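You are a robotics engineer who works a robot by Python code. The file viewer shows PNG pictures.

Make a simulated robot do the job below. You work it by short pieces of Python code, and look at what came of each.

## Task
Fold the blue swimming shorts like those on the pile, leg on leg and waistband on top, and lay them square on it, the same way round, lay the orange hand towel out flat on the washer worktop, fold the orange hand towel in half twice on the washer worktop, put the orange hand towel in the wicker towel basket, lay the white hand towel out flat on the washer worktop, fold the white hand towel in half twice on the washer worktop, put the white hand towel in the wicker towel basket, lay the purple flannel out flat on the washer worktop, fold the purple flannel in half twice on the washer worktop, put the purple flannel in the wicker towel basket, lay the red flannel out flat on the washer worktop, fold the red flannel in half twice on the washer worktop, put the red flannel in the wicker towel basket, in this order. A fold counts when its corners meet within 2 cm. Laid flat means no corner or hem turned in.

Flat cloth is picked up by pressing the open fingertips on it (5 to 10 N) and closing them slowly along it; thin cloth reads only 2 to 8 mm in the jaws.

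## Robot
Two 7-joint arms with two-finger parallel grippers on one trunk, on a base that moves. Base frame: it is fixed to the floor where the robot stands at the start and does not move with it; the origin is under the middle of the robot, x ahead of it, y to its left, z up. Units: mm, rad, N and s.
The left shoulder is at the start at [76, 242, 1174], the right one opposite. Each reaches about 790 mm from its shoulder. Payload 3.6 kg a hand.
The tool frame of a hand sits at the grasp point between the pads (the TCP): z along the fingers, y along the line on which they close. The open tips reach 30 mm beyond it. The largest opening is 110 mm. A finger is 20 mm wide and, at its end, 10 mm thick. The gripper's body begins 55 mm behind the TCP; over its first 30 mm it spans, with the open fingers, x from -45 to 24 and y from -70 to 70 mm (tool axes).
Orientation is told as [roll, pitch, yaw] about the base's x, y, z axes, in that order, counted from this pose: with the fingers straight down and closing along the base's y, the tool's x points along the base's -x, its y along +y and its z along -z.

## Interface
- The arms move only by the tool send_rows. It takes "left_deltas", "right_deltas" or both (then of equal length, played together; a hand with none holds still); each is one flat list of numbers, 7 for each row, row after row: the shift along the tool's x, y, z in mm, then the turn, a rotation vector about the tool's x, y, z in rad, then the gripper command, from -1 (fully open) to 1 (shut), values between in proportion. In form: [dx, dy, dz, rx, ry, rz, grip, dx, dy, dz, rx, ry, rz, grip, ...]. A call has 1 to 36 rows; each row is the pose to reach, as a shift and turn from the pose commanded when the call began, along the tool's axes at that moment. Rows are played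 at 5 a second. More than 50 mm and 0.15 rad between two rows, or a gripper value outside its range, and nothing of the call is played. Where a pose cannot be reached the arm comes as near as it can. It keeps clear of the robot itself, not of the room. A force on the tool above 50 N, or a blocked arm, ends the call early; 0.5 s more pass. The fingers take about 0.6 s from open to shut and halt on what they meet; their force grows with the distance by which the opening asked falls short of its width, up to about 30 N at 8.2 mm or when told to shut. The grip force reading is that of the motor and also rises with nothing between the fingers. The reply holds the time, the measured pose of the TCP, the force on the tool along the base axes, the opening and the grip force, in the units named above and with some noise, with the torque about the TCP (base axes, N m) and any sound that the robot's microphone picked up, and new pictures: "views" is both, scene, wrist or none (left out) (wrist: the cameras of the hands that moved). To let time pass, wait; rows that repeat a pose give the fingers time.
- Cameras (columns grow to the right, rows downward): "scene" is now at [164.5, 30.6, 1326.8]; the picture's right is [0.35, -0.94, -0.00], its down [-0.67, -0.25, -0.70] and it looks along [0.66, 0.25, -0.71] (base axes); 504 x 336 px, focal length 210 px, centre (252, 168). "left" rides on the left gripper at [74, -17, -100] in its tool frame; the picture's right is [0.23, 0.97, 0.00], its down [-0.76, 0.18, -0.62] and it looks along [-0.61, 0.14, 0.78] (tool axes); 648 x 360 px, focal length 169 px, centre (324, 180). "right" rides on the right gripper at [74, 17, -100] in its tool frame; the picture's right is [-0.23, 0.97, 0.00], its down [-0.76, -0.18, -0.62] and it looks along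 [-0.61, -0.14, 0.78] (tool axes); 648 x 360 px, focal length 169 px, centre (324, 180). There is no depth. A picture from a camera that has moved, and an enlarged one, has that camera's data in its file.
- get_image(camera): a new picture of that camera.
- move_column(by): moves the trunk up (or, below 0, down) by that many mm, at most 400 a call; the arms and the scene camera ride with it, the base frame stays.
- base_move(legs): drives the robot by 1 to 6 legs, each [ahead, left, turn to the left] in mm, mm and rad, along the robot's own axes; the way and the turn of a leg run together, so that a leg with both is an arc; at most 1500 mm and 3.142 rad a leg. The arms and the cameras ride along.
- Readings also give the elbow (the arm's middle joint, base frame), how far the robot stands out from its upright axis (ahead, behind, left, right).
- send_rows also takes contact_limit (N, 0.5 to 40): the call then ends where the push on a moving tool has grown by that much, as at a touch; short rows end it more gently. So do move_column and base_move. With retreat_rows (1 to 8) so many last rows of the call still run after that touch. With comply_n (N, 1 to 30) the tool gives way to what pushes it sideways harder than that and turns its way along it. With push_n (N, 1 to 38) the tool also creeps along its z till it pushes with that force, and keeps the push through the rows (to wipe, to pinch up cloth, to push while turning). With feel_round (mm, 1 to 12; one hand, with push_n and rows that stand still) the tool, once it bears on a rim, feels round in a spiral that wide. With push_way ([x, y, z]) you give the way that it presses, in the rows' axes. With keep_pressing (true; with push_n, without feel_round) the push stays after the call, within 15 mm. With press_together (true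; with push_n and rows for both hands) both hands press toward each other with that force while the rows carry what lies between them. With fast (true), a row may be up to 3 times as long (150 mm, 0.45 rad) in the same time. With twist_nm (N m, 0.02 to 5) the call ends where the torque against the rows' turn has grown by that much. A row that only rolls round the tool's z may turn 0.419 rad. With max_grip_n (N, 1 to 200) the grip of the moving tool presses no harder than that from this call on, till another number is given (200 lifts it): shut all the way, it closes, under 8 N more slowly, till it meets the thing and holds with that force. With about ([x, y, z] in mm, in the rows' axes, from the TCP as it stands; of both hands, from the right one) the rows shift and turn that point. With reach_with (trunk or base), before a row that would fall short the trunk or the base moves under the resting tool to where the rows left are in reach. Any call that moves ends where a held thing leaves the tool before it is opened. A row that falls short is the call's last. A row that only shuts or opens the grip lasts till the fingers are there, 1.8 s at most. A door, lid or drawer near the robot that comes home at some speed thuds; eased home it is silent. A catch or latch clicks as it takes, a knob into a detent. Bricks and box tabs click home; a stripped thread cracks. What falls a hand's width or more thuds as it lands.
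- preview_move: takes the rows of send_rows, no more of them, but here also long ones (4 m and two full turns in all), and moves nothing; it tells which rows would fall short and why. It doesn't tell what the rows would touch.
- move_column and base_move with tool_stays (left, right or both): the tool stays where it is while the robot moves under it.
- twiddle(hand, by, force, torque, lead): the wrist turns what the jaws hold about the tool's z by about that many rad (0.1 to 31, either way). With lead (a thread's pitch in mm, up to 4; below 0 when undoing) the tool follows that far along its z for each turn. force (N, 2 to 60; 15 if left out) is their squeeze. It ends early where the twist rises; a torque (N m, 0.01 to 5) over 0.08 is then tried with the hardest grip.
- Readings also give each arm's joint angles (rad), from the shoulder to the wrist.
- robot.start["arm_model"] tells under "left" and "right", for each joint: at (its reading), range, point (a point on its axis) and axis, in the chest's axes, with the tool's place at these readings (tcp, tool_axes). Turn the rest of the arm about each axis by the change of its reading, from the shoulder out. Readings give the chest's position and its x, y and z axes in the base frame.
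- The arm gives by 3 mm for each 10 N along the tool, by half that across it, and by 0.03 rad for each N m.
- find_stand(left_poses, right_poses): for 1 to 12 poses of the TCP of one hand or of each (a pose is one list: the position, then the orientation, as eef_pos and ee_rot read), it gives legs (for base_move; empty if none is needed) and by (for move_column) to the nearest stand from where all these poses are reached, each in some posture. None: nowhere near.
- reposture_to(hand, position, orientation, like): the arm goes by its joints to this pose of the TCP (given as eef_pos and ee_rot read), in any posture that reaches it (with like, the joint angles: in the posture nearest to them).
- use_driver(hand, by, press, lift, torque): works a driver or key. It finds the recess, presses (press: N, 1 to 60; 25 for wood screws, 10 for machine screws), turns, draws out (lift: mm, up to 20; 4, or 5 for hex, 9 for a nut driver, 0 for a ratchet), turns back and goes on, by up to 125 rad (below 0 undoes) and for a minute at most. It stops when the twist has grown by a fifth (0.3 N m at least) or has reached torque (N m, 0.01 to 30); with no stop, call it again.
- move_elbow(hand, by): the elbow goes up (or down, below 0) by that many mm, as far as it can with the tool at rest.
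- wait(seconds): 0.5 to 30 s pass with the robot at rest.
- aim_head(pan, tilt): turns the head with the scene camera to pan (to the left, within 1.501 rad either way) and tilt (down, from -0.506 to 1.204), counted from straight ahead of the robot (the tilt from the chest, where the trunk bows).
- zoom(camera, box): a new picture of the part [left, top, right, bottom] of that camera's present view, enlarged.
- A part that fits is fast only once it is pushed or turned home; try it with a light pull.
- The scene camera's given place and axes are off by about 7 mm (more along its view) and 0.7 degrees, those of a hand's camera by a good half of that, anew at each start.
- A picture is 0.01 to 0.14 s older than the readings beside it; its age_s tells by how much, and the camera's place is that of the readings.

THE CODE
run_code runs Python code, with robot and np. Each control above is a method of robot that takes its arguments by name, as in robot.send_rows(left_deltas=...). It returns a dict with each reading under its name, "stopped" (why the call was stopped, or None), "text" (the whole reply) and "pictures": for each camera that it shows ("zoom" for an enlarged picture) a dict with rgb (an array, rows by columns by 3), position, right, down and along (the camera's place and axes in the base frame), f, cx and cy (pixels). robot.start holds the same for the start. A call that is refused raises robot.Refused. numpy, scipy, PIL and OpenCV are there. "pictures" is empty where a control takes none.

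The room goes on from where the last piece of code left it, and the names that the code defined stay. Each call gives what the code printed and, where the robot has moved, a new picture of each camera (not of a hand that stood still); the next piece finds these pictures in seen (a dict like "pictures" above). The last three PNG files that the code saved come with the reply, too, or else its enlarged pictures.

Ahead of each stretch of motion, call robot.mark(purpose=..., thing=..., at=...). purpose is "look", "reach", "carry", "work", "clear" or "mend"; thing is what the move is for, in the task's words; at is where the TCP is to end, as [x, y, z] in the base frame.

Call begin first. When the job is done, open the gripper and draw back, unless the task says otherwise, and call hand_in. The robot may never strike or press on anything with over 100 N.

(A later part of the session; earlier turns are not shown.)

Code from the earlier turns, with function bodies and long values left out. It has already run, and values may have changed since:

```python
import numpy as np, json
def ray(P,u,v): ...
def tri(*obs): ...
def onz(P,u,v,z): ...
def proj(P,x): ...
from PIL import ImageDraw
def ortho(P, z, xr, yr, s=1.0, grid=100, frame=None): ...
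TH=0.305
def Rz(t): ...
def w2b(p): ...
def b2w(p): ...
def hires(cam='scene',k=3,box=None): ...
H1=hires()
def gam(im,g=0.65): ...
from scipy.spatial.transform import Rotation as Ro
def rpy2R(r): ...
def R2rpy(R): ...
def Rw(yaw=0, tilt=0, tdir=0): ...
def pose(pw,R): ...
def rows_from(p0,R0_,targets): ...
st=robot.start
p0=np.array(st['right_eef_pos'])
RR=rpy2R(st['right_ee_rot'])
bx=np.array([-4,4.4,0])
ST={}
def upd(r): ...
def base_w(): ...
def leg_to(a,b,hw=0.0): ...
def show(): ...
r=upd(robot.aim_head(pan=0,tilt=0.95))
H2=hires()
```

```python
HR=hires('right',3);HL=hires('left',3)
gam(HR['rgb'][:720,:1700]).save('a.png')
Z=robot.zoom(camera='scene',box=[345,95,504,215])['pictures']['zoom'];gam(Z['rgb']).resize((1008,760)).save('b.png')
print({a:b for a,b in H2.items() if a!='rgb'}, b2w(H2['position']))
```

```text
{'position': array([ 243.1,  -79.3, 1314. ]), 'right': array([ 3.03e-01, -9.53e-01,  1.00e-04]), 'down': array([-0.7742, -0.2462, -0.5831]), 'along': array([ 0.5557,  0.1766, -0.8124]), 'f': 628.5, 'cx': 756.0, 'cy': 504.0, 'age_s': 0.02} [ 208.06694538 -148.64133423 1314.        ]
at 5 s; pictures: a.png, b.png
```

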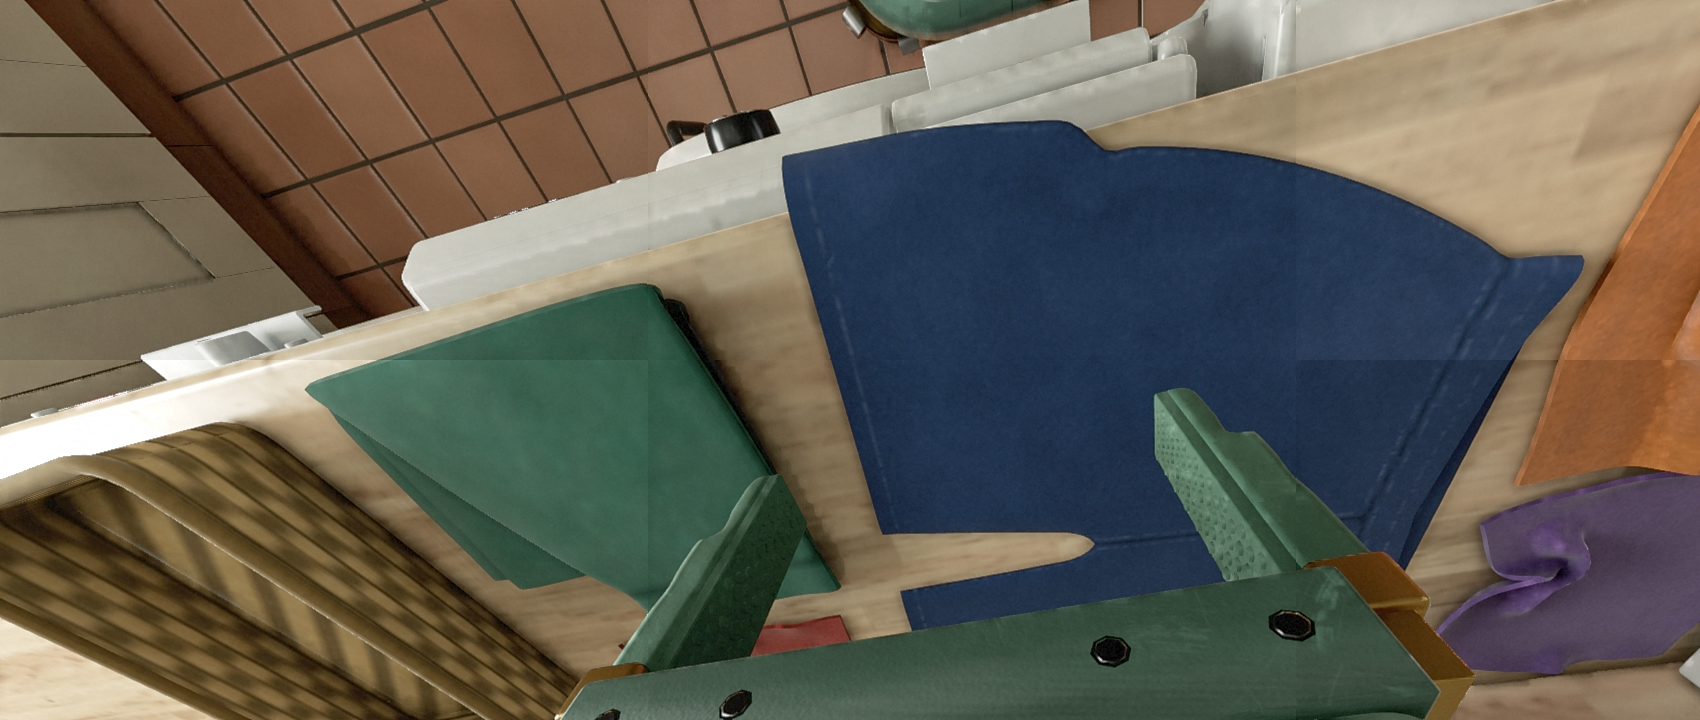

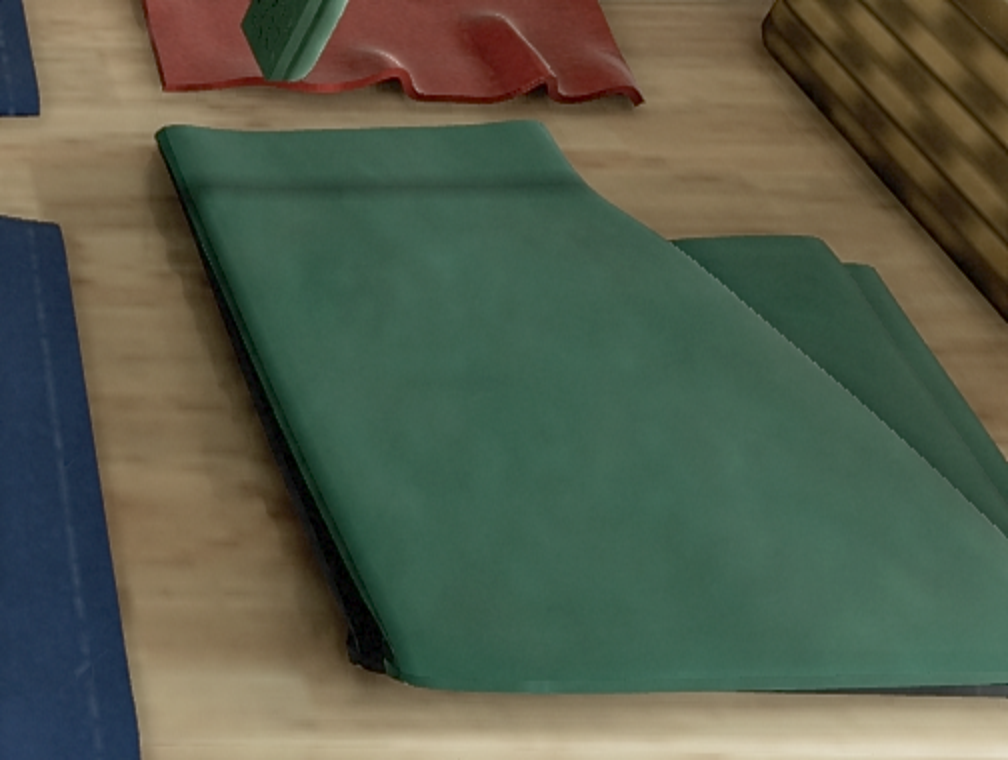

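```python
def T(name,*o):
    x,res=tri(*o);print(name,b2w(x).round(),res);return b2w(x)
T('g wb left',(H2,1058,347),(HR,839,589),(H1,535,412))
T('g near left',(H2,1185,607),(HR,655,285),(H1,735,497))
T('g near right',(HR,307,388),(H1,864,371))
T('g hem up',(H2,1413,398),(HR,520,589),(H1,735,326))
T('g hem low',(H2,1440,411),(HR,494,579),(H1,752,326))
T('b hem near in',(H2,1004,392),(HR,883,533),(H1,527,463))
T('b hem far in',(H2,993,339),(HR,901,591),(H1,485,436))
T('b crotch',(H2,801,351),(HR,1095,545),(H1,325,546))
T('b hem near out',(H2,1042,688),(HR,783,157),(H1,708,611))
T('b wb near',(H2,426,485),(HR,1583,257))
T('orange far right',(H2,447,339),(HR,1517,485))
T('red near left',(H2,1059,328),(HR,843,616),(H1,526,399))
T('handle',(H2,1130,870),(HR,675,125),(H1,850,690))
T('knob',(H2,1068,782),(HR,743,112),(H1,775,655))
T('base bolt',(H2,912,962),(HR,853,20))
for n,(u,v) in dict(wbfar=(556,219),wbfar2=(592,221),hemfar=(966,187),seam=(568,337)).items(): print(n,b2w(onz(H2,u,v,912)).round())
```

```text
g wb left [ 671. -432.  923.] [2.6 1.9 0.9]
g near left [ 399. -440.  931.] [3.4 1.4 2. ]
g near right [ 404. -707.  935.] [0.3 0.3]
g hem up [ 596. -709.  933.] [2.6 2.  0.8]
g hem low [ 583. -728.  930.] [2.5 1.9 0.7]
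b hem near in [ 629. -378.  905.] [2.7 0.8 2. ]
b hem far in [ 702. -383.  906.] [2.3 1.8 0.9]
b crotch [ 686. -192.  904.] [1.  0.3 0.7]
b hem near out [ 358. -348.  889.] [2.6 3.1 0.7]
b wb near [510. 114. 918.] [0. 0.]
orange far right [690. 151. 914.] [0.2 0.2]
red near left [ 718. -452.  910.] [3.7 1.3 3.2]
handle [ 290. -560.  526.] [6.4 3.8 4.2]
knob [ 321. -398.  785.] [4.2 1.1 3.8]
base bolt [ 199. -384.  156.] [3. 3.]
wbfar [905.  87. 912.]
wbfar2 [901.  44. 912.]
hemfar [ 979. -406.  912.]
seam [696.  36. 912.]
at 5 s; pictures: none, as the robot has not moved
```

```python
def cur(h): return np.array(ST[h+'_eef_pos'],float),rpy2R(ST[h+'_ee_rot'])
import re
p0,RR=cur('right')
for tilt in (0,0.8):
  for a in range(660 if tilt==0 else 800,1021 if tilt else 880,20):
    r=robot.preview_move(right_deltas=rows_from(p0,RR,[(w2b([a,-390,905+30*np.cos(tilt)]),Rw(0,tilt),-1)]))
    print(tilt,a,r['text'].replace('with reach_with the robot looks for a place from which the rows are in reach','')[30:])
```

```text
0 660 
0 680 ow 1 (row 1: joint 7 at its end (1 is at the shoulder); short by 27.0 mm and 0.0 rad; another posture of the arm reaches the last pose; )
0 700 ow 1 (row 1: joint 7 at its end (1 is at the shoulder); short by 54.0 mm and 0.0 rad; another posture of the arm reaches the last pose; )
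0 720 ow 1 (row 1: joint 7 at its end (1 is at the shoulder); short by 80.0 mm and 0.0 rad; another posture of the arm reaches the last pose; )
0 740 ow 1 (row 1: joint 7 at its end (1 is at the shoulder); short by 106.0 mm and 0.0 rad; the last pose is in reach with the trunk moved by -50.0 mm; )
0 760 ow 1 (row 1: joint 7 at its end (1 is at the shoulder); short by 130.0 mm and 0.0 rad; the last pose is in reach with the trunk moved by -100.0 mm; )
0 780 ow 1 (row 1: joint 7 at its end (1 is at the shoulder); short by 154.0 mm and 0.0 rad; the last pose is in reach with the trunk moved by -150.0 mm; )
0 800 ow 1 (row 1: joint 7 at its end (1 is at the shoulder); short by 177.0 mm and 0.0 rad; the last pose is in reach with the trunk moved by -250.0 mm; )
0 820 ow 1 (row 1: joint 7 at its end (1 is at the shoulder); short by 200.0 mm and 0.0 rad; no clear posture reaches the last pose from here; it does with the base 100.0 mm ahead and 0.0 to the left and the trunk moved by -150.0; )
0 840 ow 1 (row 1: joint 7 at its end (1 is at the shoulder); short by 222.0 mm and 0.0 rad; no clear posture reaches the last pose from here; it does with the base 200.0 mm ahead and 0.0 to the left; )
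0 860 ow 1 (row 1: joint 7 at its end (1 is at the shoulder); short by 244.0 mm and 0.0 rad; no clear posture reaches the last pose from here; it does with the base 200.0 mm ahead and 0.0 to the left; )
0.8 800 
0.8 820 
0.8 840 
0.8 860 ow 1 (row 1: joint 7 at its end (1 is at the shoulder); short by 11.0 mm and 0.017 rad; the last pose is in reach with the trunk moved by -150.0 mm; )
0.8 880 ow 1 (row 1: joint 7 at its end (1 is at the shoulder); short by 37.0 mm and 0.052 rad; the last pose is in reach with the trunk moved by -200.0 mm; )
0.8 900 ow 1 (row 1: joint 7 at its end (1 is at the shoulder); short by 67.0 mm and 0.105 rad; the last pose is in reach with the trunk moved by -100.0 mm; )
0.8 920 ow 1 (row 1: joint 7 at its end (1 is at the shoulder); short by 94.0 mm and 0.14 rad; the last pose is in reach with the trunk moved by -150.0 mm; )
0.8 940 ow 1 (row 1: joint 7 at its end (1 is at the shoulder); short by 125.0 mm and 0.175 rad; the last pose is in reach with the trunk moved by -200.0 mm; )
0.8 960 ow 1 (row 1: joint 7 at its end (1 is at the shoulder); short by 154.0 mm and 0.209 rad; no clear posture reaches the last pose from here; it does with the base 100.0 mm ahead and 0.0 to the left and the trunk moved by -150.0; )
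0.8 980 ow 1 (row 1: joint 7 at its end (1 is at the shoulder); short by 183.0 mm and 0.244 rad; no clear posture reaches the last pose from here; it does with the base 200.0 mm ahead and 0.0 to the left; )
0.8 1000 ow 1 (row 1: joint 7 at its end (1 is at the shoulder); short by 211.0 mm and 0.262 rad; no clear posture reaches the last pose from here; it does with the base 200.0 mm ahead and 0.0 to the left; )
0.8 1020 ow 1 (row 1: joint 7 at its end (1 is at the shoulder); short by 240.0 mm and 0.297 rad; no clear posture reaches the last pose from here; it does with the base 200.0 mm ahead and 0.0 to the left and the trunk moved by -150.0; )
at 5 s; pictures: scene
```

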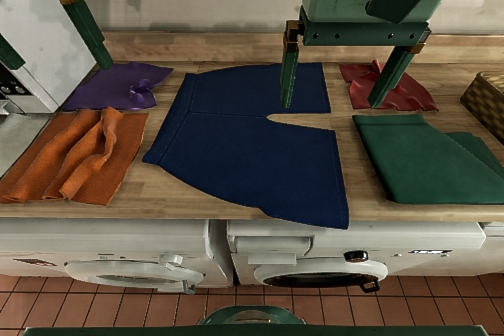

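```python
from scipy.spatial.transform import Slerp
from scipy.interpolate import PchipInterpolator
AM=robot.start['arm_model']
def fk(h,q,chest=None):
    m=AM[h];R=np.eye(3);t=np.zeros(3);pts=[];axs=[]
    for i in range(7):
        p=R@np.array(m['point'][i])+t;ax=R@np.array(m['axis'][i]);ax/=np.linalg.norm(ax);pts.append(p);axs.append(ax)
        Q=Ro.from_rotvec(ax*(q[i]-m['at'][i])).as_matrix();R=Q@R;t=Q@(t-p)+p
    P=R@np.array(m['tcp'])+t;RT=R@np.array(m['tool_axes']).T
    cp,cR=chest if chest is not None else (np.array(ST['chest position']),np.array(ST['chest axes']).T)
    return cR@P+cp,cR@RT,[cR@p+cp for p in pts],[cR@a for a in axs]
for h in('left','right'):
    P,R,pts,_=fk(h,ST[h+'_joint angles']);print(h,P.round(),ST[h+'_eef_pos'],R2rpy(R).round(3),b2w(pts[1]).round(),b2w(pts[3]).round(),b2w(pts[5]).round())
CMD={h:cur(h) for h in('left','right')};GR={'left':-1.,'right':-1.}
def g_of(mm): return float(np.clip(1-2*mm/110,-1,1))
def sync(h,force=False):
    p,R=cur(h);P,Q=CMD[h]
    if force or np.linalg.norm(p-P)>3 or Ro.from_matrix(R.T@Q).magnitude()>0.02: CMD[h]=(p,R)
def W(a,b,z,yaw=np.pi,tilt=0,tdir=0,g=None): return dict(p=np.array([a,b,z],float),yaw=yaw,tilt=tilt,tdir=tdir,g=g)
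def plan(paths,step=40,rstep=0.13,n=None,ease=True):
    # paths: hand -> list of waypoints (same count); smooth spline through them, both hands in step
    K=len(next(iter(paths.values())));D={}
    seg=np.zeros(K)
    for h,wp in paths.items():
        P=[CMD[h][0]]+[w2b(w['p']) for w in wp];R=[CMD[h][1]]+[w['R'] if 'R' in w else Rw(w['yaw'],w['tilt'],w['tdir']) for w in wp]
        G=[GR[h]]
        for w in wp: G.append(G[-1] if w['g'] is None else w['g'])
        D[h]=(np.array(P),Ro.from_matrix(np.array(R)),np.array(G))
        for k in range(K):
            seg[k]=max(seg[k],np.linalg.norm(P[k+1]-P[k])/step,Ro.from_matrix(R[k].T@R[k+1]).magnitude()/rstep,0.3)
    s=np.r_[0,np.cumsum(seg)]
    N=n or max(2,int(np.ceil(s[-1]+(1.5 if ease else 0))))
    while True:
        if ease and N>3:
            w=np.ones(N);w[0]=.6;w[-1]=.35;w[-2]=.7
        else: w=np.ones(N)
        u=np.minimum(np.cumsum(w)/w.sum()*s[-1],s[-1]);out={};ok=True
        for h,(P,R,G) in D.items():
            pp=PchipInterpolator(s,P)(u);rr=Slerp(s,R)(u);gg=np.interp(u,s,G)
            out[h]=[(pp[i],rr[i].as_matrix(),float(gg[i])) for i in range(N)]
            dp=np.linalg.norm(np.diff(np.vstack([P[:1],pp]),axis=0),axis=1).max()
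            M=[R[0].as_matrix()]+[x[1] for x in out[h]]
            dr=max(Ro.from_matrix(M[i].T@M[i+1]).magnitude() for i in range(N))
            if dp>49 or dr>0.146: ok=False
        if ok: return out
        N+=1
def prev(pl):
    N=len(next(iter(pl.values())));idx=list(range(N)) if N<=36 else sorted(set(np.linspace(0,N-1,36).round().astype(int)))
    kw={h+'_deltas':rows_from(*CMD[h],[v[i] for i in idx]) for h,v in pl.items()}
    t=robot.preview_move(**kw)['text'];print(N,'rows:',t);return 'every row is in reach' in t
def run(pl,**kw):
    N=len(next(iter(pl.values())));nc=int(np.ceil(N/36));cuts=np.linspace(0,N,nc+1).round().astype(int)
    for i in range(nc):
        a={h+'_deltas':rows_from(*CMD[h],v[cuts[i]:cuts[i+1]]) for h,v in pl.items()}
        r=upd(robot.send_rows(**a,**kw))
        for h,v in pl.items():
            e=v[cuts[i+1]-1];CMD[h]=(e[0],e[1]);GR[h]=e[2];sync(h,bool(r['stopped']))
        extra=[l for l in r['text'].split('\n') if not re.match(r'(left_|right_|time|trunk travel|robot x|stands out|chest |head pan|stopped)',l)]
        if extra: print('NOTE',extra)
        if r['stopped']: print('STOPPED',r['stopped']);break
    return r
def mark(purpose,thing,pw): robot.mark(purpose=purpose,thing=thing,at=[float(round(x)) for x in w2b(pw)])
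for sl in(1,-1):
    pl=plan({'left':[W(600,90,1200,sl*np.pi/2,0.3),W(740,70,1200,sl*np.pi,0.7)]});prev(pl)
    pl=plan({'right':[W(600,-320,1190,sl*np.pi/2,0.3),W(760,-380,1200,sl*np.pi,0.7)]});prev(pl)
```

```text
left [ 427.  251. 1198.] [427.9, 251.3, 1196.7] [ 0.002 -0.002  0.317] [ 122.   93. 1174.] [ 280.  311. 1334.] [ 483.  111. 1388.]
right [ 499. -110. 1169.] [499.3, -110.0, 1168.7] [ 0.003 -0.004  0.312] [ 124. -391. 1174.] [ 353. -530. 1338.] [ 442. -256. 1359.]
27 rows: left hand would fall short: row 19, 20, 21, 22, 23, 24, 25, 26, 27 (row 19: joint 3, 7 at its end (1 is at the shoulder); short by 4.0 mm and 0.07 rad; another posture of the arm reaches the last pose; with reach_with the robot looks for a place from which the rows are in reach)
27 rows: right hand would fall short: row 5, 6, 7, 8, 9, 10, 11, 12, 13, 14, 15, 16, 17, 18, 19, 20, 21, 22, 23, 24, 25, 26, 27 (row 5: joint 7 at its end (1 is at the shoulder); short by 13.0 mm and 0.122 rad; another posture of the arm reaches the last pose; with reach_with the robot looks for a place from which the rows are in reach)
27 rows: left hand would fall short: row 27 (row 27: the arm is stretched; short by 5.0 mm and 4.503 rad; another posture of the arm reaches the last pose; with reach_with the robot looks for a place from which the rows are in reach)
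27 rows: right hand would fall short: row 27 (row 27: the arm is stretched; short by 5.0 mm and 4.712 rad; another posture of the arm reaches the last pose; with reach_with the robot looks for a place from which the rows are in reach)
at 5 s; pictures: scene
```

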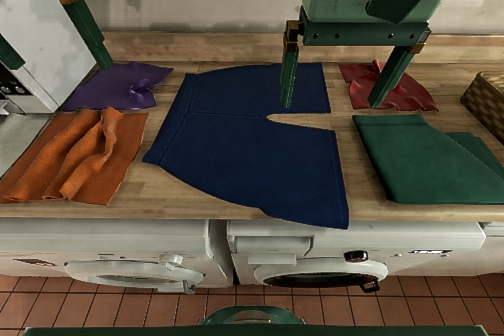

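```python
def rows_from(p0,R0_,targets):
    out=[];last=np.zeros(3)
    for p,R,g in targets:
        d=R0_.T@(np.asarray(p)-p0);rv=Ro.from_matrix(R0_.T@R).as_rotvec();n=np.linalg.norm(rv)
        if n>1e-6:
            alt=rv*(1-2*np.pi/n)
            if np.linalg.norm(alt-last)<np.linalg.norm(rv-last): rv=alt
        last=rv
        out+=[float(x) for x in list(d)+list(rv)+[g]]
    return out
pl=plan({'left':[W(620,90,1210,-np.pi/2,0.35),W(760,70,1220,-np.pi,0.75,g=g_of(50))],
         'right':[W(610,-320,1195,-np.pi/2,0.35),W(780,-380,1220,-np.pi,0.75,g=g_of(50))]})
if prev(pl):
    mark('reach','blue swimming shorts',[780,-380,1220]);run(pl);show()
```

```text
27 rows: every row is in reach
NOTE ["left joints allow a turn about the tool's z of: [1.745, -4.189]", "right joints allow a turn about the tool's z of: [3.491, -2.793]", 'stops so far: 1, the hardest at 57 N']
STOPPED stopped in row 24 (left hand): the force on the tool passed its limit at 57 N (the readings are from after the stop); the commanded pose is now the measured one
t 9.8 stopped stopped in row 24 (left hand): the force on the tool passed its limit at 57 N (the readings are from after the stop); the commanded pose is now the measured one base [ 4.57870e+01 -1.48608e+02  1.10000e-02] chest [ 101. -148. 1178.] pitch 0.155 travel [-289.0, 474.0]
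left [ 707.2   81.2 1217.7] z [ 0.71  0.05 -0.71] y [ 0.42 -0.83  0.36] F [-1.7 -0.3  0.3] open 64.0 gf 0.2 elb [ 396.  240. 1200.] q [1.766, 0.564, -1.037, 1.45, 1.552, -1.944, -1.208]
right [ 720.9 -351.3 1197.8] z [ 0.64  0.02 -0.76] y [ 0.43 -0.84  0.34] F [-0.4  0.   0.4] open 59.6 gf 0.1 elb [ 384. -536. 1273.] q [2.094, 0.579, -1.621, 1.34, -2.22, 1.508, -0.215]
at 10 s; hardest force stop 57 N; pictures: scene, right, left
```

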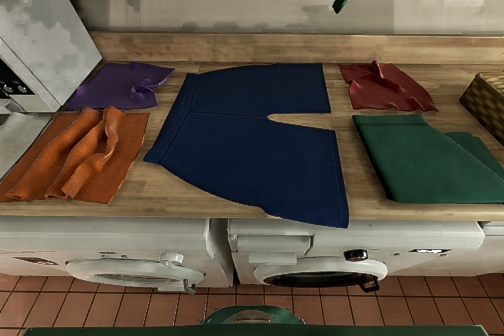

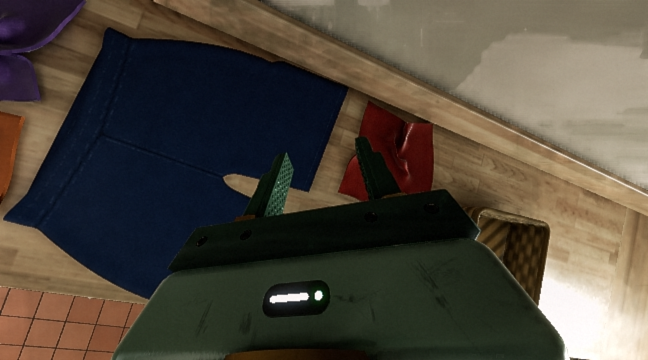

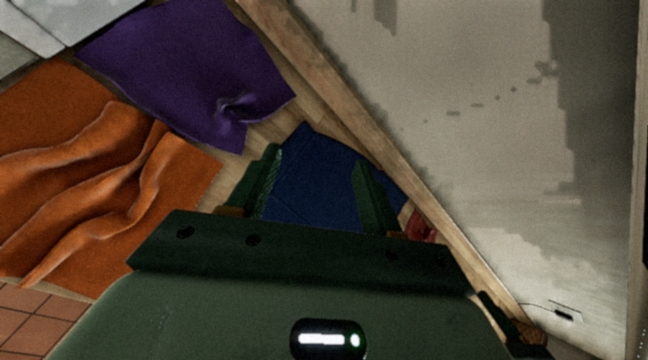

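```python
mark('look','space above the worktop',[707,81,1218])
r=upd(robot.aim_head(pan=0.15,tilt=0.1))
HU=hires(k=2);gam(HU['rgb']).save('a.png')
print(b2w(HU['position']))
for h in('left','right'):
    P=robot.get_image(camera=h)['pictures'][h];print(h,b2w(P['position']))
```

```text
[ 226.99920789 -132.79521685 1394.2       ]
left [ 672.83564646  128.48187752 1321.8       ]
right [ 714.03136412 -329.42260253 1319.1       ]
at 11 s; pictures: scene, left, a.png
```

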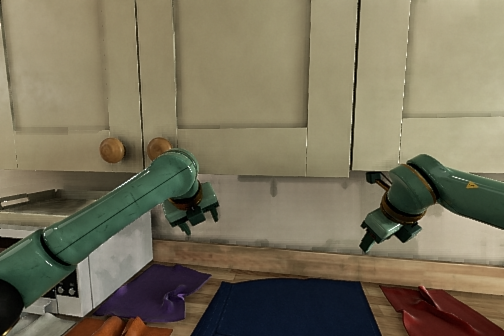

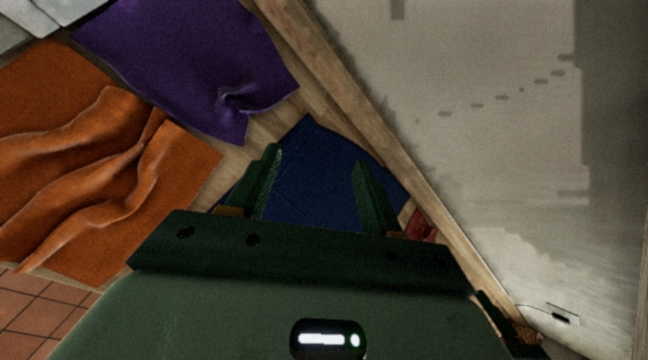

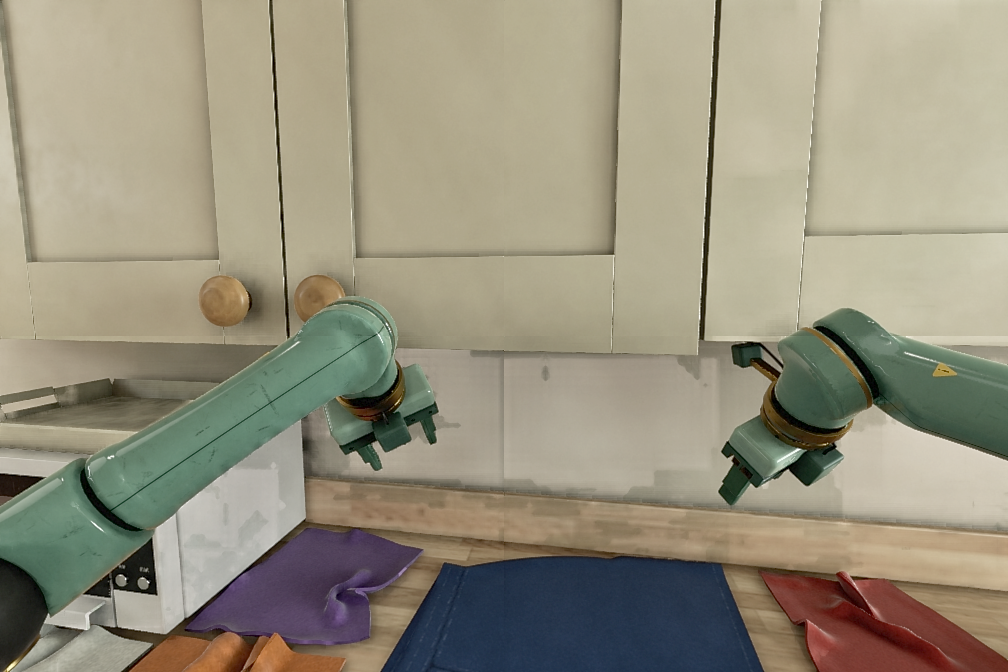

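```python
ZT=904.
def boxd(p,lo,hi):
    d=np.maximum(np.maximum(np.array(lo)-p,p-np.array(hi)),0);return np.linalg.norm(d)
OBS={'cupboard':([675,-3000,1328],[1100,3000,2200]),'knobs':([635,80,1345],[700,290,1430]),'microwave':([690,425,900],[1000,950,1240]),'mwhandle':([650,520,900],[700,660,960]),
     'upstand':([985,-3000,900],[1100,3000,1010]),'wall':([1000,-3000,900],[1100,3000,2200])}
def hand_pts(h,p,R):
    s=-17 if h=='left' else 17
    L=[((74,s,-100),30),((60,s,-130),22),((0,0,-190),55),((0,0,-140),42),((-35,0,-75),22),((0,0,22),9)]
    for x in(-15,15):
        for y in(-68,68):
            for z in(-65,-95): L.append(((x,y,z),14))
    return [(b2w(p+R@np.array(c,float)),r) for c,r in L]
def clear(pl):
    out={}
    for h,v in pl.items():
        for p,R,g in v:
            for c,r in hand_pts(h,p,R):
                for n,(lo,hi) in OBS.items():
                    d=boxd(c,lo,hi)-r
                    if d<60: out[(h,n)]=min(out.get((h,n),99),round(d))
                if c[0]>340 and r>10 and c[2]-r-ZT<25: out[(h,'top')]=min(out.get((h,'top'),99),round(c[2]-r-ZT))
    if len(pl)==2:
        m=min(np.linalg.norm(c-c2)-r-r2 for A,B in zip(pl['left'],pl['right']) for c,r in hand_pts('left',*A[:2]) for c2,r2 in hand_pts('right',*B[:2]))
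        if m<80: out['hands']=round(m)
    print('clearances',out);return all(x>5 for x in out.values())
mark('reach','blue swimming shorts',[720,-351,1100])
r=upd(robot.aim_head(pan=0,tilt=0.7))
r=upd(robot.move_column(by=-100));show();print(r['text'].split('\n')[-3:])
for h in CMD: sync(h,True)
```

```text
t 14.6 stopped None base [ 4.52800e+01 -1.48554e+02  1.20000e-02] chest [ 140. -149. 1077.] pitch 0.266 travel [-189.0, 574.0]
left [ 706.    81.1 1114.4] z [ 0.66  0.06 -0.75] y [ 0.44 -0.83  0.33] F [-0.2  0.3 -0.2] open 64.0 gf 0.1 elb [ 421.  259. 1105.] q [1.906, 0.632, -1.063, 1.593, 1.726, -2.082, -1.052]
right [ 721.1 -350.9 1097.3] z [ 0.64  0.04 -0.77] y [ 0.44 -0.84  0.32] F [-0.   0.2 -0.4] open 59.6 gf 0.1 elb [ 409. -560. 1165.] q [2.194, 0.672, -1.548, 1.536, -2.29, 1.62, -0.166]
['chest axes: [[0.9179, 0.2973, -0.2626], [-0.3082, 0.9513, 0.0], [0.2498, 0.0809, 0.9649]]', 'head pan, tilt: [0.002, 0.7]', 'stops so far: 1, the hardest at 57 N']
at 15 s; pictures: scene, right, left
```

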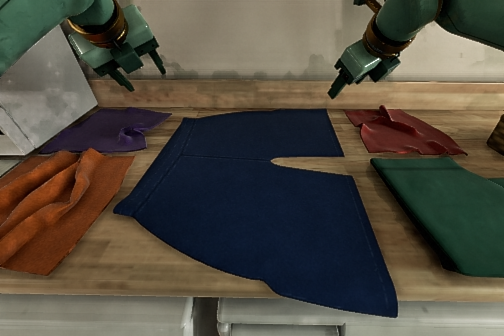

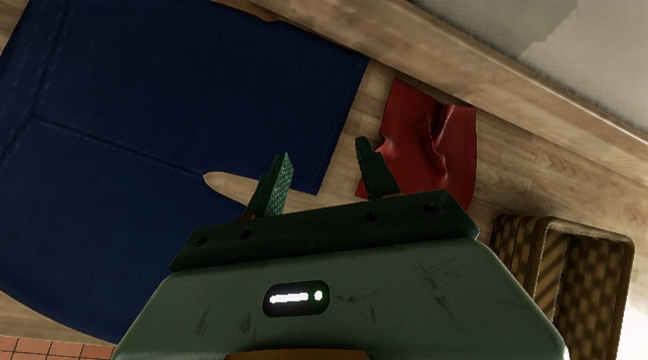

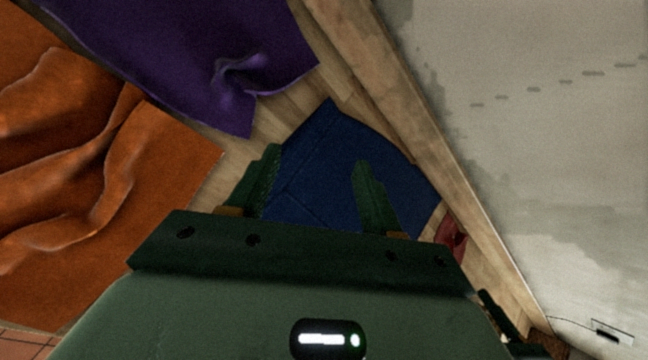

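```python
HR=hires('right',3);HL=hires('left',3);H3=hires()
gam(ortho(HR,906,(550,1020),(-500,150),1.6,frame=w2b,grid=50)).save('a.png')
gam(ortho(HL,906,(700,1020),(-150,250),2,frame=w2b,grid=50)).save('b.png')
gam(ortho(H3,906,(300,1020),(-500,200),1.4,frame=w2b,grid=50)).save('c.png')
print(b2w(H3['position']))
```

```text
[ 268.73883275 -147.40356093 1231.7       ]
at 15 s; pictures: a.png, b.png, c.png
```

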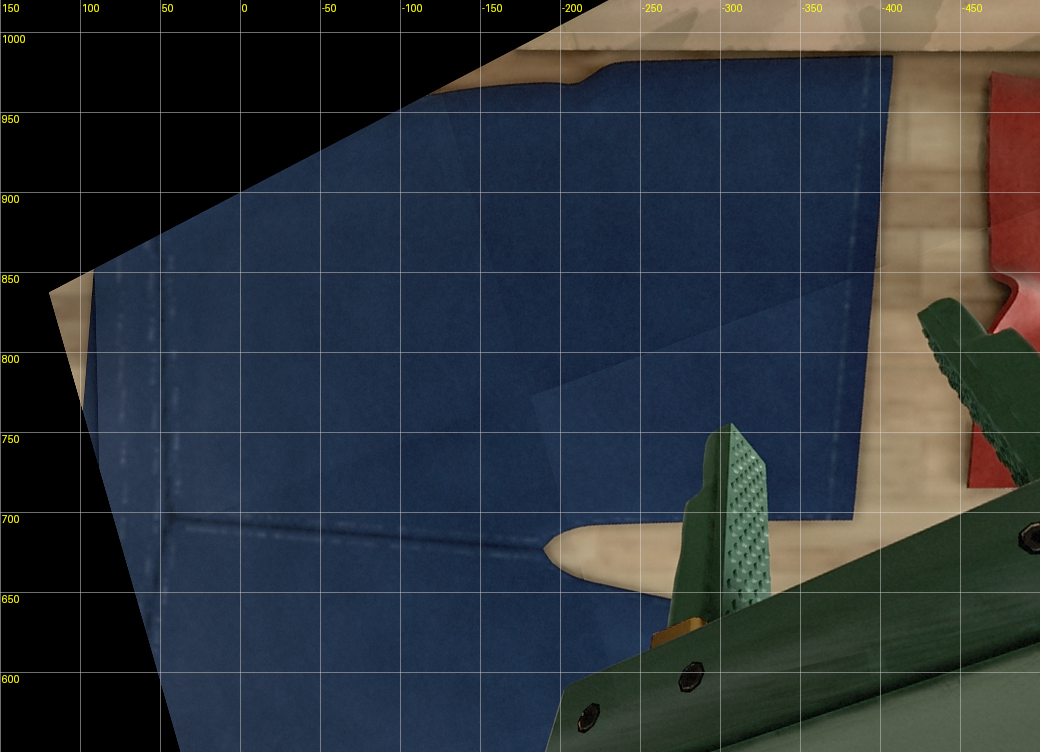

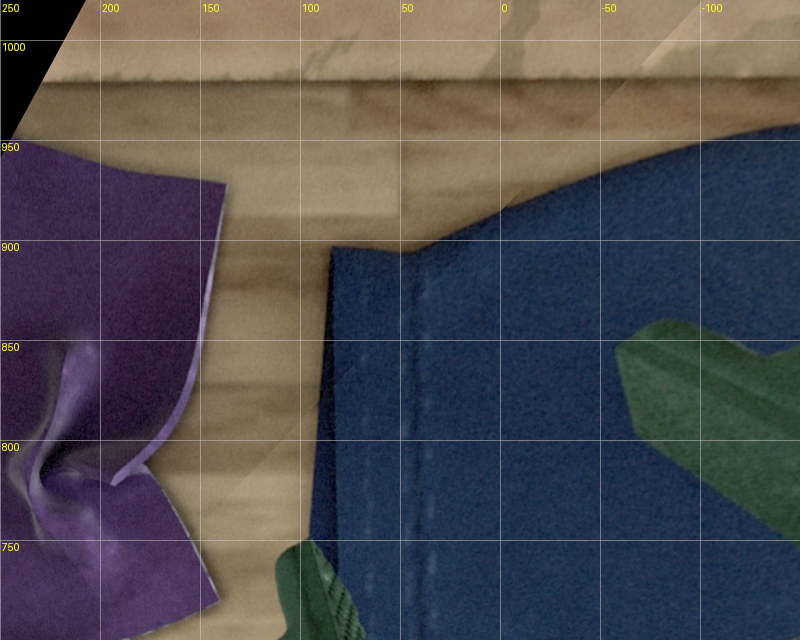

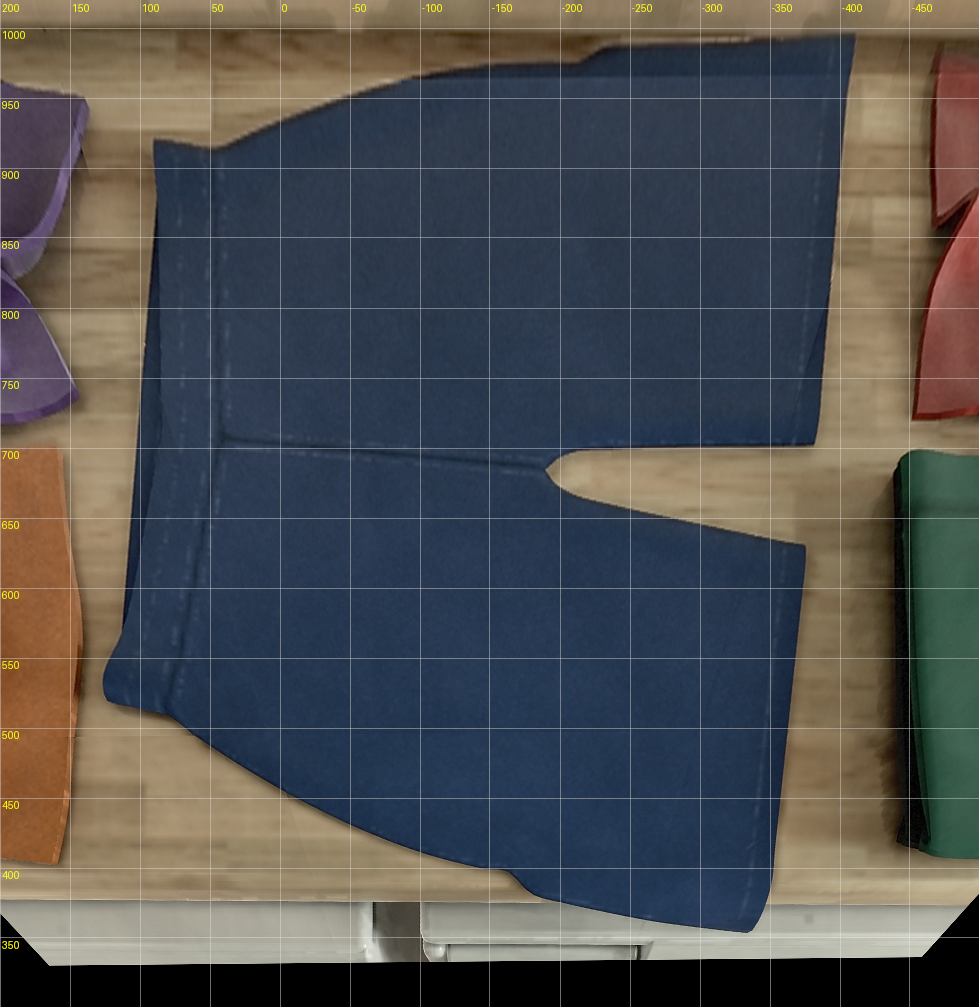

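```python
def tip2tcp(a,b,h,yaw=-np.pi,tilt=0,tdir=0):
    # TCP (work frame) for the lowest fingertip edge at (a,b), h above the worktop
    f=30*np.sin(tilt)-(8*np.cos(tilt) if tilt>0.05 else 0);d=30*np.cos(tilt)+8*np.sin(tilt)
    return np.array([a-f*np.cos(tdir),b-f*np.sin(tdir),ZT+h+d])
def F(a,b,h,yaw=-np.pi,tilt=0,tdir=0,g=None):
    p=tip2tcp(a,b,h,yaw,tilt,tdir);return W(*p,yaw,tilt,tdir,None if g is None else g_of(g))
mark('reach','blue swimming shorts',tip2tcp(880,55,40,tilt=.8))
r=upd(robot.move_elbow(hand='left',by=130));show()
r=upd(robot.move_column(by=-100));show()
for h in CMD: sync(h,True)
pl=plan({'left':[F(880,55,35,-np.pi-0.09,0.7,-0.09,g=50)],'right':[F(960,-372,35,-np.pi-0.09,0.9,-0.09,g=50)]})
prev(pl);clear(pl)
```

```text
t 16.2 stopped None base [ 4.52800e+01 -1.48554e+02  1.40000e-02] chest [ 141. -148. 1077.] pitch 0.267 travel [-189.0, 574.0]
left [ 707.4   80.4 1112.5] z [ 0.66  0.05 -0.75] y [ 0.44 -0.83  0.33] F [-0.1 -0.1 -0.2] open 64.0 gf 0.0 elb [ 367.  264. 1230.] q [2.525, 0.654, -1.981, 1.593, 1.892, -1.393, -1.197]
right [ 723.  -350.5 1095.3] z [ 0.63  0.03 -0.77] y [ 0.44 -0.84  0.32] F [-0.3 -0.1 -0.3] open 59.6 gf 0.1 elb [ 409. -558. 1165.] q [2.199, 0.67, -1.559, 1.532, -2.279, 1.611, -0.162]
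t 18.1 stopped None base [ 4.52800e+01 -1.48554e+02  1.20000e-02] chest [ 186. -148.  977.] pitch 0.402 travel [-89.0, 674.0]
left [ 705.9   80.6 1014.6] z [ 0.66  0.05 -0.75] y [ 0.44 -0.83  0.34] F [ 0.  -0.2 -0.1] open 64.0 gf 0.0 elb [ 426.  295. 1058.] q [2.334, 0.782, -1.438, 1.789, 1.862, -1.871, -0.965]
right [ 721.1 -350.6  997. ] z [ 0.64  0.04 -0.77] y [ 0.44 -0.84  0.32] F [-0.4  0.1 -0.2] open 59.6 gf 0.0 elb [ 440. -581. 1054.] q [2.309, 0.757, -1.461, 1.742, -2.37, 1.751, -0.122]
8 rows: every row is in reach
clearances {('right', 'upstand'): 17, ('right', 'wall'): 32}
at 18 s; pictures: scene, right, left
```

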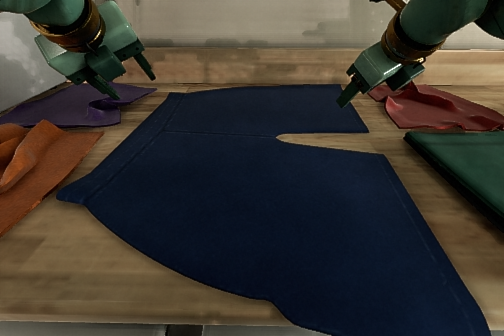

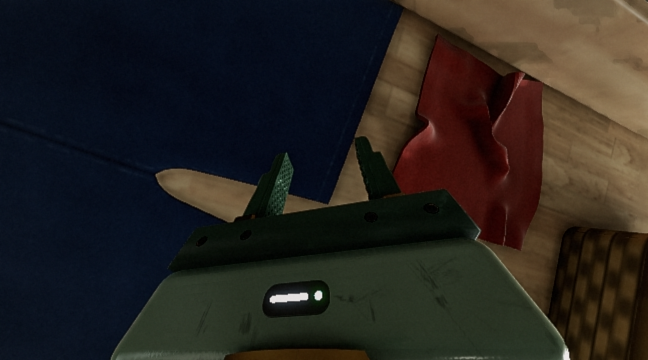

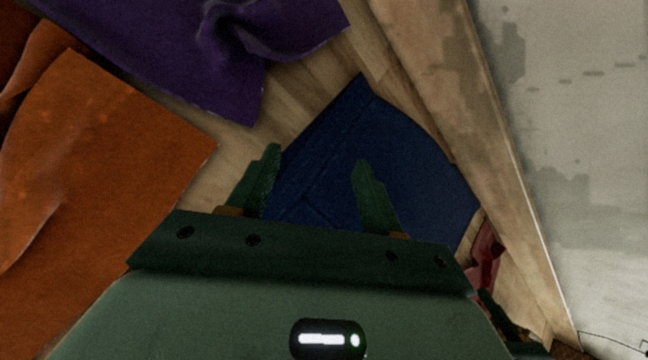

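```python
run(pl);show()
def handview(h,z,ar,br,s=3,name=None,g=0.55):
    P=hires(h,2);im=gam(ortho(P,z,ar,br,s,frame=w2b,grid=20 if s>=3 else 50),g)
    # predicted finger contact points
    p,R=cur(h);o=ST[h+'_opening'];D=ImageDraw.Draw(im)
    for sy in(-1,1):
        c=[b2w(p+R@np.array([x,sy*(o/2+y),30])) for x,y in((-8,0),(8,0),(8,10),(-8,10))]
        D.polygon([((br[1]-q[1])*s,(ar[1]-q[0])*s) for q in c],outline=(255,0,0))
    im.save(name or h+'.png');return P
HL=handview('left',907,(800,1000),(-60,160));HR=handview('right',906,(840,1010),(-480,-260))
```

```text
NOTE ["left joints allow a turn about the tool's z of: [0.698, -5.236]", "right joints allow a turn about the tool's z of: [2.967, -3.142]", 'stops so far: 1, the hardest at 57 N']
t 20.8 stopped None base [ 4.52800e+01 -1.48554e+02  1.20000e-02] chest [ 188. -148.  977.] pitch 0.403 travel [-89.0, 674.0]
left [868.   58.2 965. ] z [ 0.64 -0.05 -0.77] y [-0.08 -1.   -0.  ] F [-0.  -0.1 -0.3] open 50.0 gf 0.1 elb [ 499.  186. 1017.] q [2.107, 0.379, -1.283, 0.939, 1.613, -1.536, -2.234]
right [ 943.  -369.5  962.1] z [ 0.78 -0.07 -0.62] y [-0.09 -1.    0.  ] F [-0.3 -0.  -0.2] open 49.6 gf 0.0 elb [ 516. -405. 1018.] q [2.101, 0.15, -1.274, 0.431, -2.471, 1.154, 0.122]
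at 21 s; pictures: scene, right, left, left.png, right.png
```

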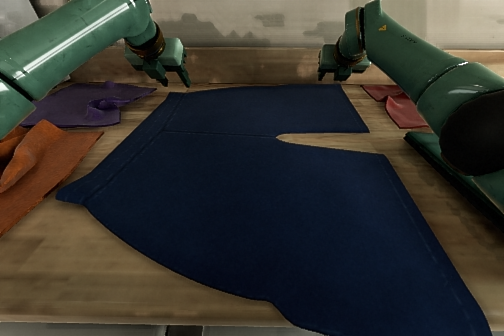

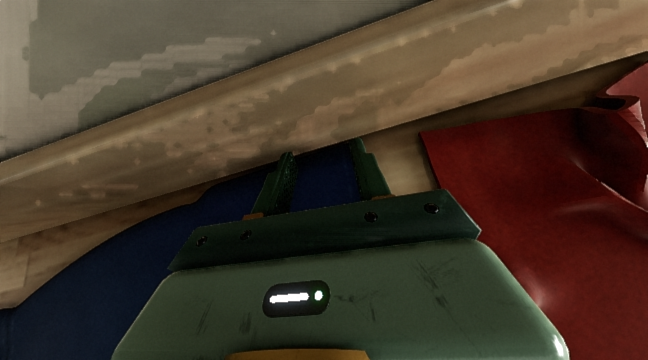

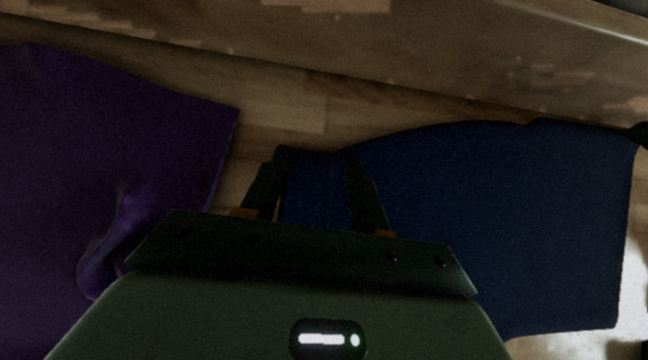

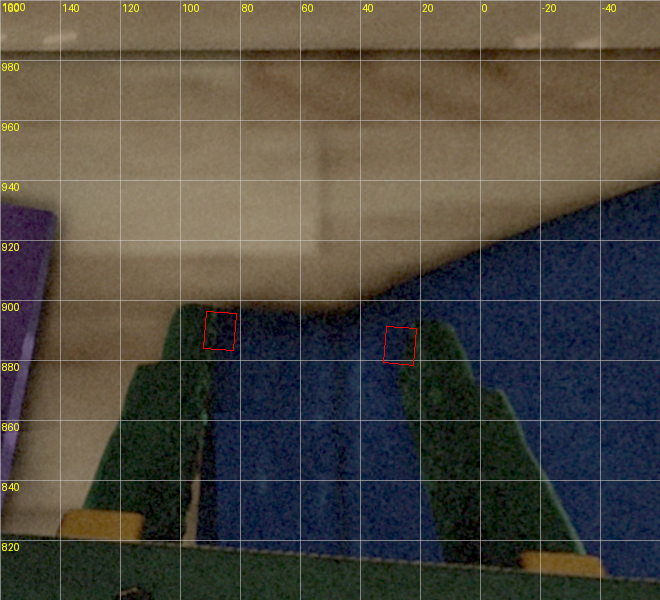

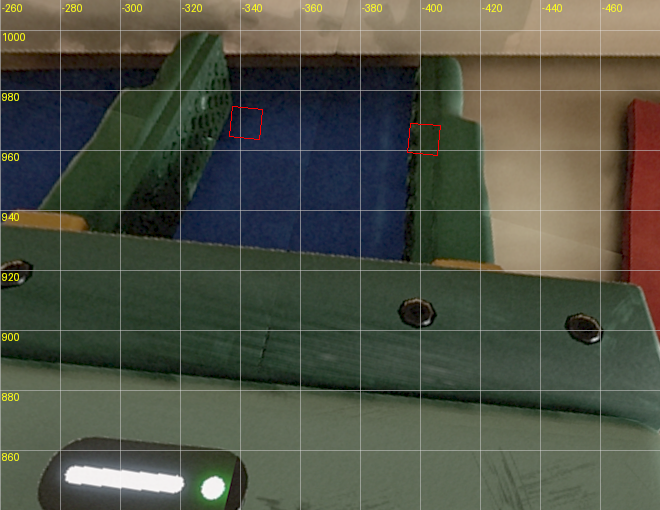

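```python
def still(hs,n,**kw):
    return {h:[(CMD[h][0],CMD[h][1],GR[h])]*n for h in hs}
def down_way(hs):
    v=np.mean([CMD[h][1].T@np.array([0,0,-1.]) for h in hs],axis=0);return [float(x) for x in v/np.linalg.norm(v)]
def tiph(h):
    p,R=cur(h);return min((p+R@np.array([x,0,30]))[2] for x in(-8,8))-ZT
pl=plan({'left':[F(881,49,12,-np.pi-0.09,0.7,-0.09,g=50)],'right':[F(964,-371,12,-np.pi-0.09,0.9,-0.09,g=50)]},step=15)
if prev(pl):
    run(pl)
    hs=['left','right']
    r=run(still(hs,8),push_n=7,push_way=down_way(hs));show();print([tiph(h) for h in hs])
```

```text
4 rows: every row is in reach
NOTE ["left joints allow a turn about the tool's z of: [0.698, -5.236]", "right joints allow a turn about the tool's z of: [2.967, -3.142]", 'stops so far: 1, the hardest at 57 N']
NOTE ["left joints allow a turn about the tool's z of: [0.698, -5.236]", "right joints allow a turn about the tool's z of: [2.967, -3.142]", 'stops so far: 1, the hardest at 57 N']
t 24.5 stopped None base [ 4.53760e+01 -1.48584e+02  1.20000e-02] chest [ 187. -148.  976.] pitch 0.403 travel [-89.0, 674.0]
left [866.9  50.2 940.4] z [ 0.65 -0.06 -0.76] y [-0.09 -1.   -0.01] F [2.  0.3 7.2] open 50.0 gf 0.1 elb [ 499.  192. 1005.] q [2.075, 0.403, -1.332, 1.009, 1.576, -1.463, -2.206]
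right [ 945.7 -368.9  945.9] z [ 0.78 -0.07 -0.62] y [-0.09 -1.    0.  ] F [-0.6 -1.1  7.2] open 49.6 gf 0.1 elb [ 518. -406. 1007.] q [2.073, 0.152, -1.278, 0.438, -2.477, 1.115, 0.152]
[np.float64(8.435030945815242), np.float64(17.09677832154216)]
at 25 s; pictures: scene, right, left
```

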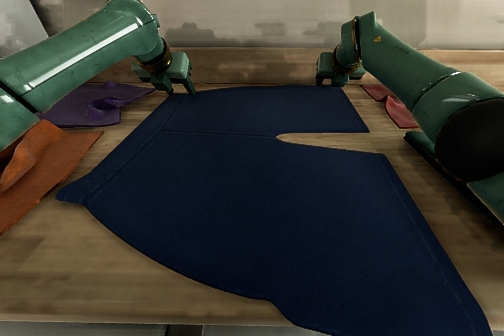

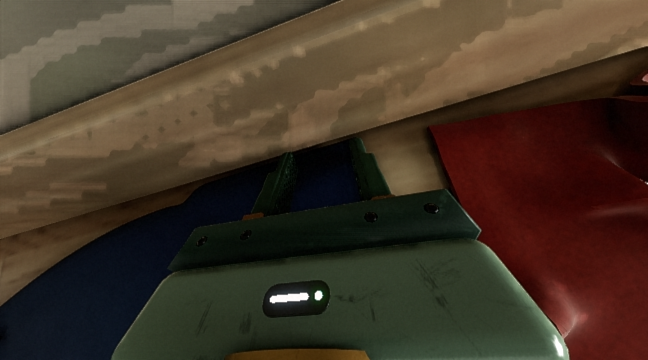

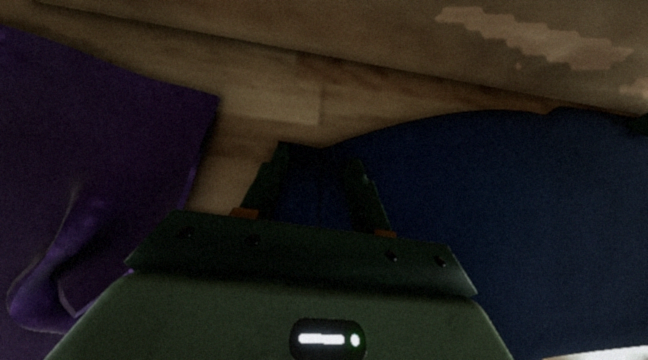

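```python
for h in hs: print(h,b2w(ST[h+'_ft_force']).round(2),b2w(ST[h+'_ft_torque']).round(3))
Z=robot.zoom(camera='scene',box=[300,30,390,100])['pictures']['zoom'];gam(Z['rgb'],.5).save('a.png')
Z=robot.zoom(camera='scene',box=[130,35,220,105])['pictures']['zoom'];gam(Z['rgb'],.5).save('b.png')
Z=robot.zoom(camera='right',box=[230,110,430,220])['pictures']['zoom'];gam(Z['rgb'],.4).save('c.png')
```

```text
left [1.99 0.32 7.2 ] [ 0.126 -0.166 -0.05 ]
right [-0.55 -1.08  7.2 ] [ 0.006 -0.149  0.02 ]
at 25 s; pictures: a.png, b.png, c.png
```

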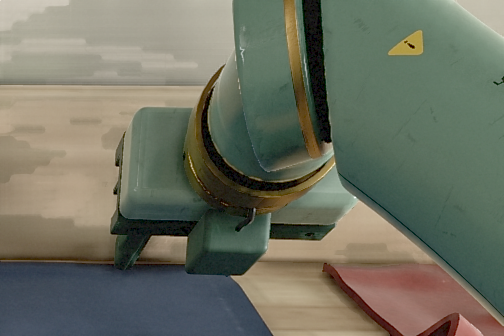

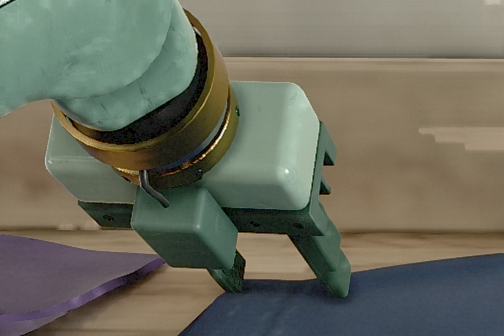

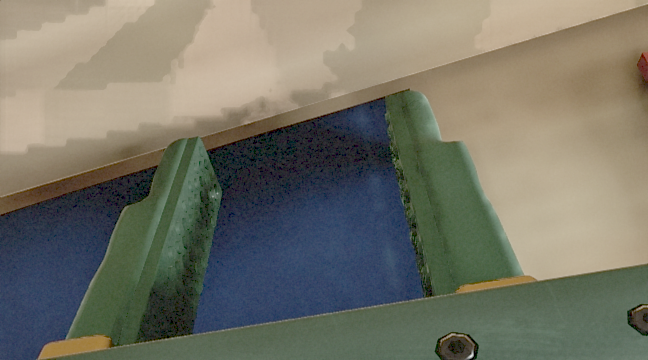

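```python
QUIET=r'(left_|right_|time|trunk travel|robot x|stands out|chest |head pan|stopped|left joints allow|right joints allow|stops so far)'
def run(pl,**kw):
    N=len(next(iter(pl.values())));nc=int(np.ceil(N/36));cuts=np.linspace(0,N,nc+1).round().astype(int)
    for i in range(nc):
        a={h+'_deltas':rows_from(*CMD[h],v[cuts[i]:cuts[i+1]]) for h,v in pl.items()}
        r=upd(robot.send_rows(**a,**kw))
        for h,v in pl.items():
            e=v[cuts[i+1]-1];CMD[h]=(e[0],e[1]);GR[h]=e[2];sync(h,bool(r['stopped']) or 'push_n' in kw)
        extra=[l for l in r['text'].split('\n') if not re.match(QUIET,l)]
        if extra: print('NOTE',extra)
        if r['stopped']: print('STOPPED',r['stopped']);break
    return r
def pinch(shift,n=7,force=7,pre=1):
    # shift: hand -> (da,db) travel of the hand while the fingers close
    pl={}
    for h,s in shift.items():
        o=(1-GR[h])*55;p,R=CMD[h];d=w2b([s[0],s[1],0])
        os=list(np.linspace(o,13,n)[1:])+[0,0]
        pl[h]=[(p,R,GR[h])]*pre+[(p+d*min(1,(o-x)/(o-5)),R,g_of(x)) for x in os]
    return run(pl,push_n=force,push_way=down_way(list(shift)))
for h in hs: sync(h,True)
mark('work','blue swimming shorts',[945,-348,945])
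r=pinch({'left':(-2,-20),'right':(2,21)});show();print([tiph(h) for h in hs])
Z=robot.zoom(camera='right',box=[200,90,440,223])['pictures']['zoom'];gam(Z['rgb'],.4).save('a.png')
Z=robot.zoom(camera='left',box=[200,90,440,223])['pictures']['zoom'];gam(Z['rgb'],.4).save('b.png')
Z=robot.zoom(camera='scene',box=[130,20,390,193])['pictures']['zoom'];gam(Z['rgb'],.5).resize((1008,672)).save('c.png')
```

```text
t 26.9 stopped None base [ 4.52800e+01 -1.48554e+02  1.40000e-02] chest [ 187. -148.  976.] pitch 0.403 travel [-89.0, 674.0]
left [864.8  31.  940.6] z [ 0.65 -0.05 -0.76] y [-0.09 -1.   -0.01] F [-0.7  2.   7.2] open 10.6 gf 28.1 elb [ 502.  182. 1006.] q [2.079, 0.368, -1.335, 1.007, 1.569, -1.478, -2.166]
right [ 947.3 -347.1  946.2] z [ 0.78 -0.07 -0.62] y [-0.09 -1.    0.  ] F [-0.8 -1.1  7.2] open 8.6 gf 27.0 elb [ 517. -369. 1015.] q [2.098, 0.031, -1.258, 0.255, -2.449, 1.075, 0.103]
[np.float64(8.595058878443524), np.float64(17.303708868263016)]
at 27 s; pictures: scene, right, left, a.png, b.png, c.png
```

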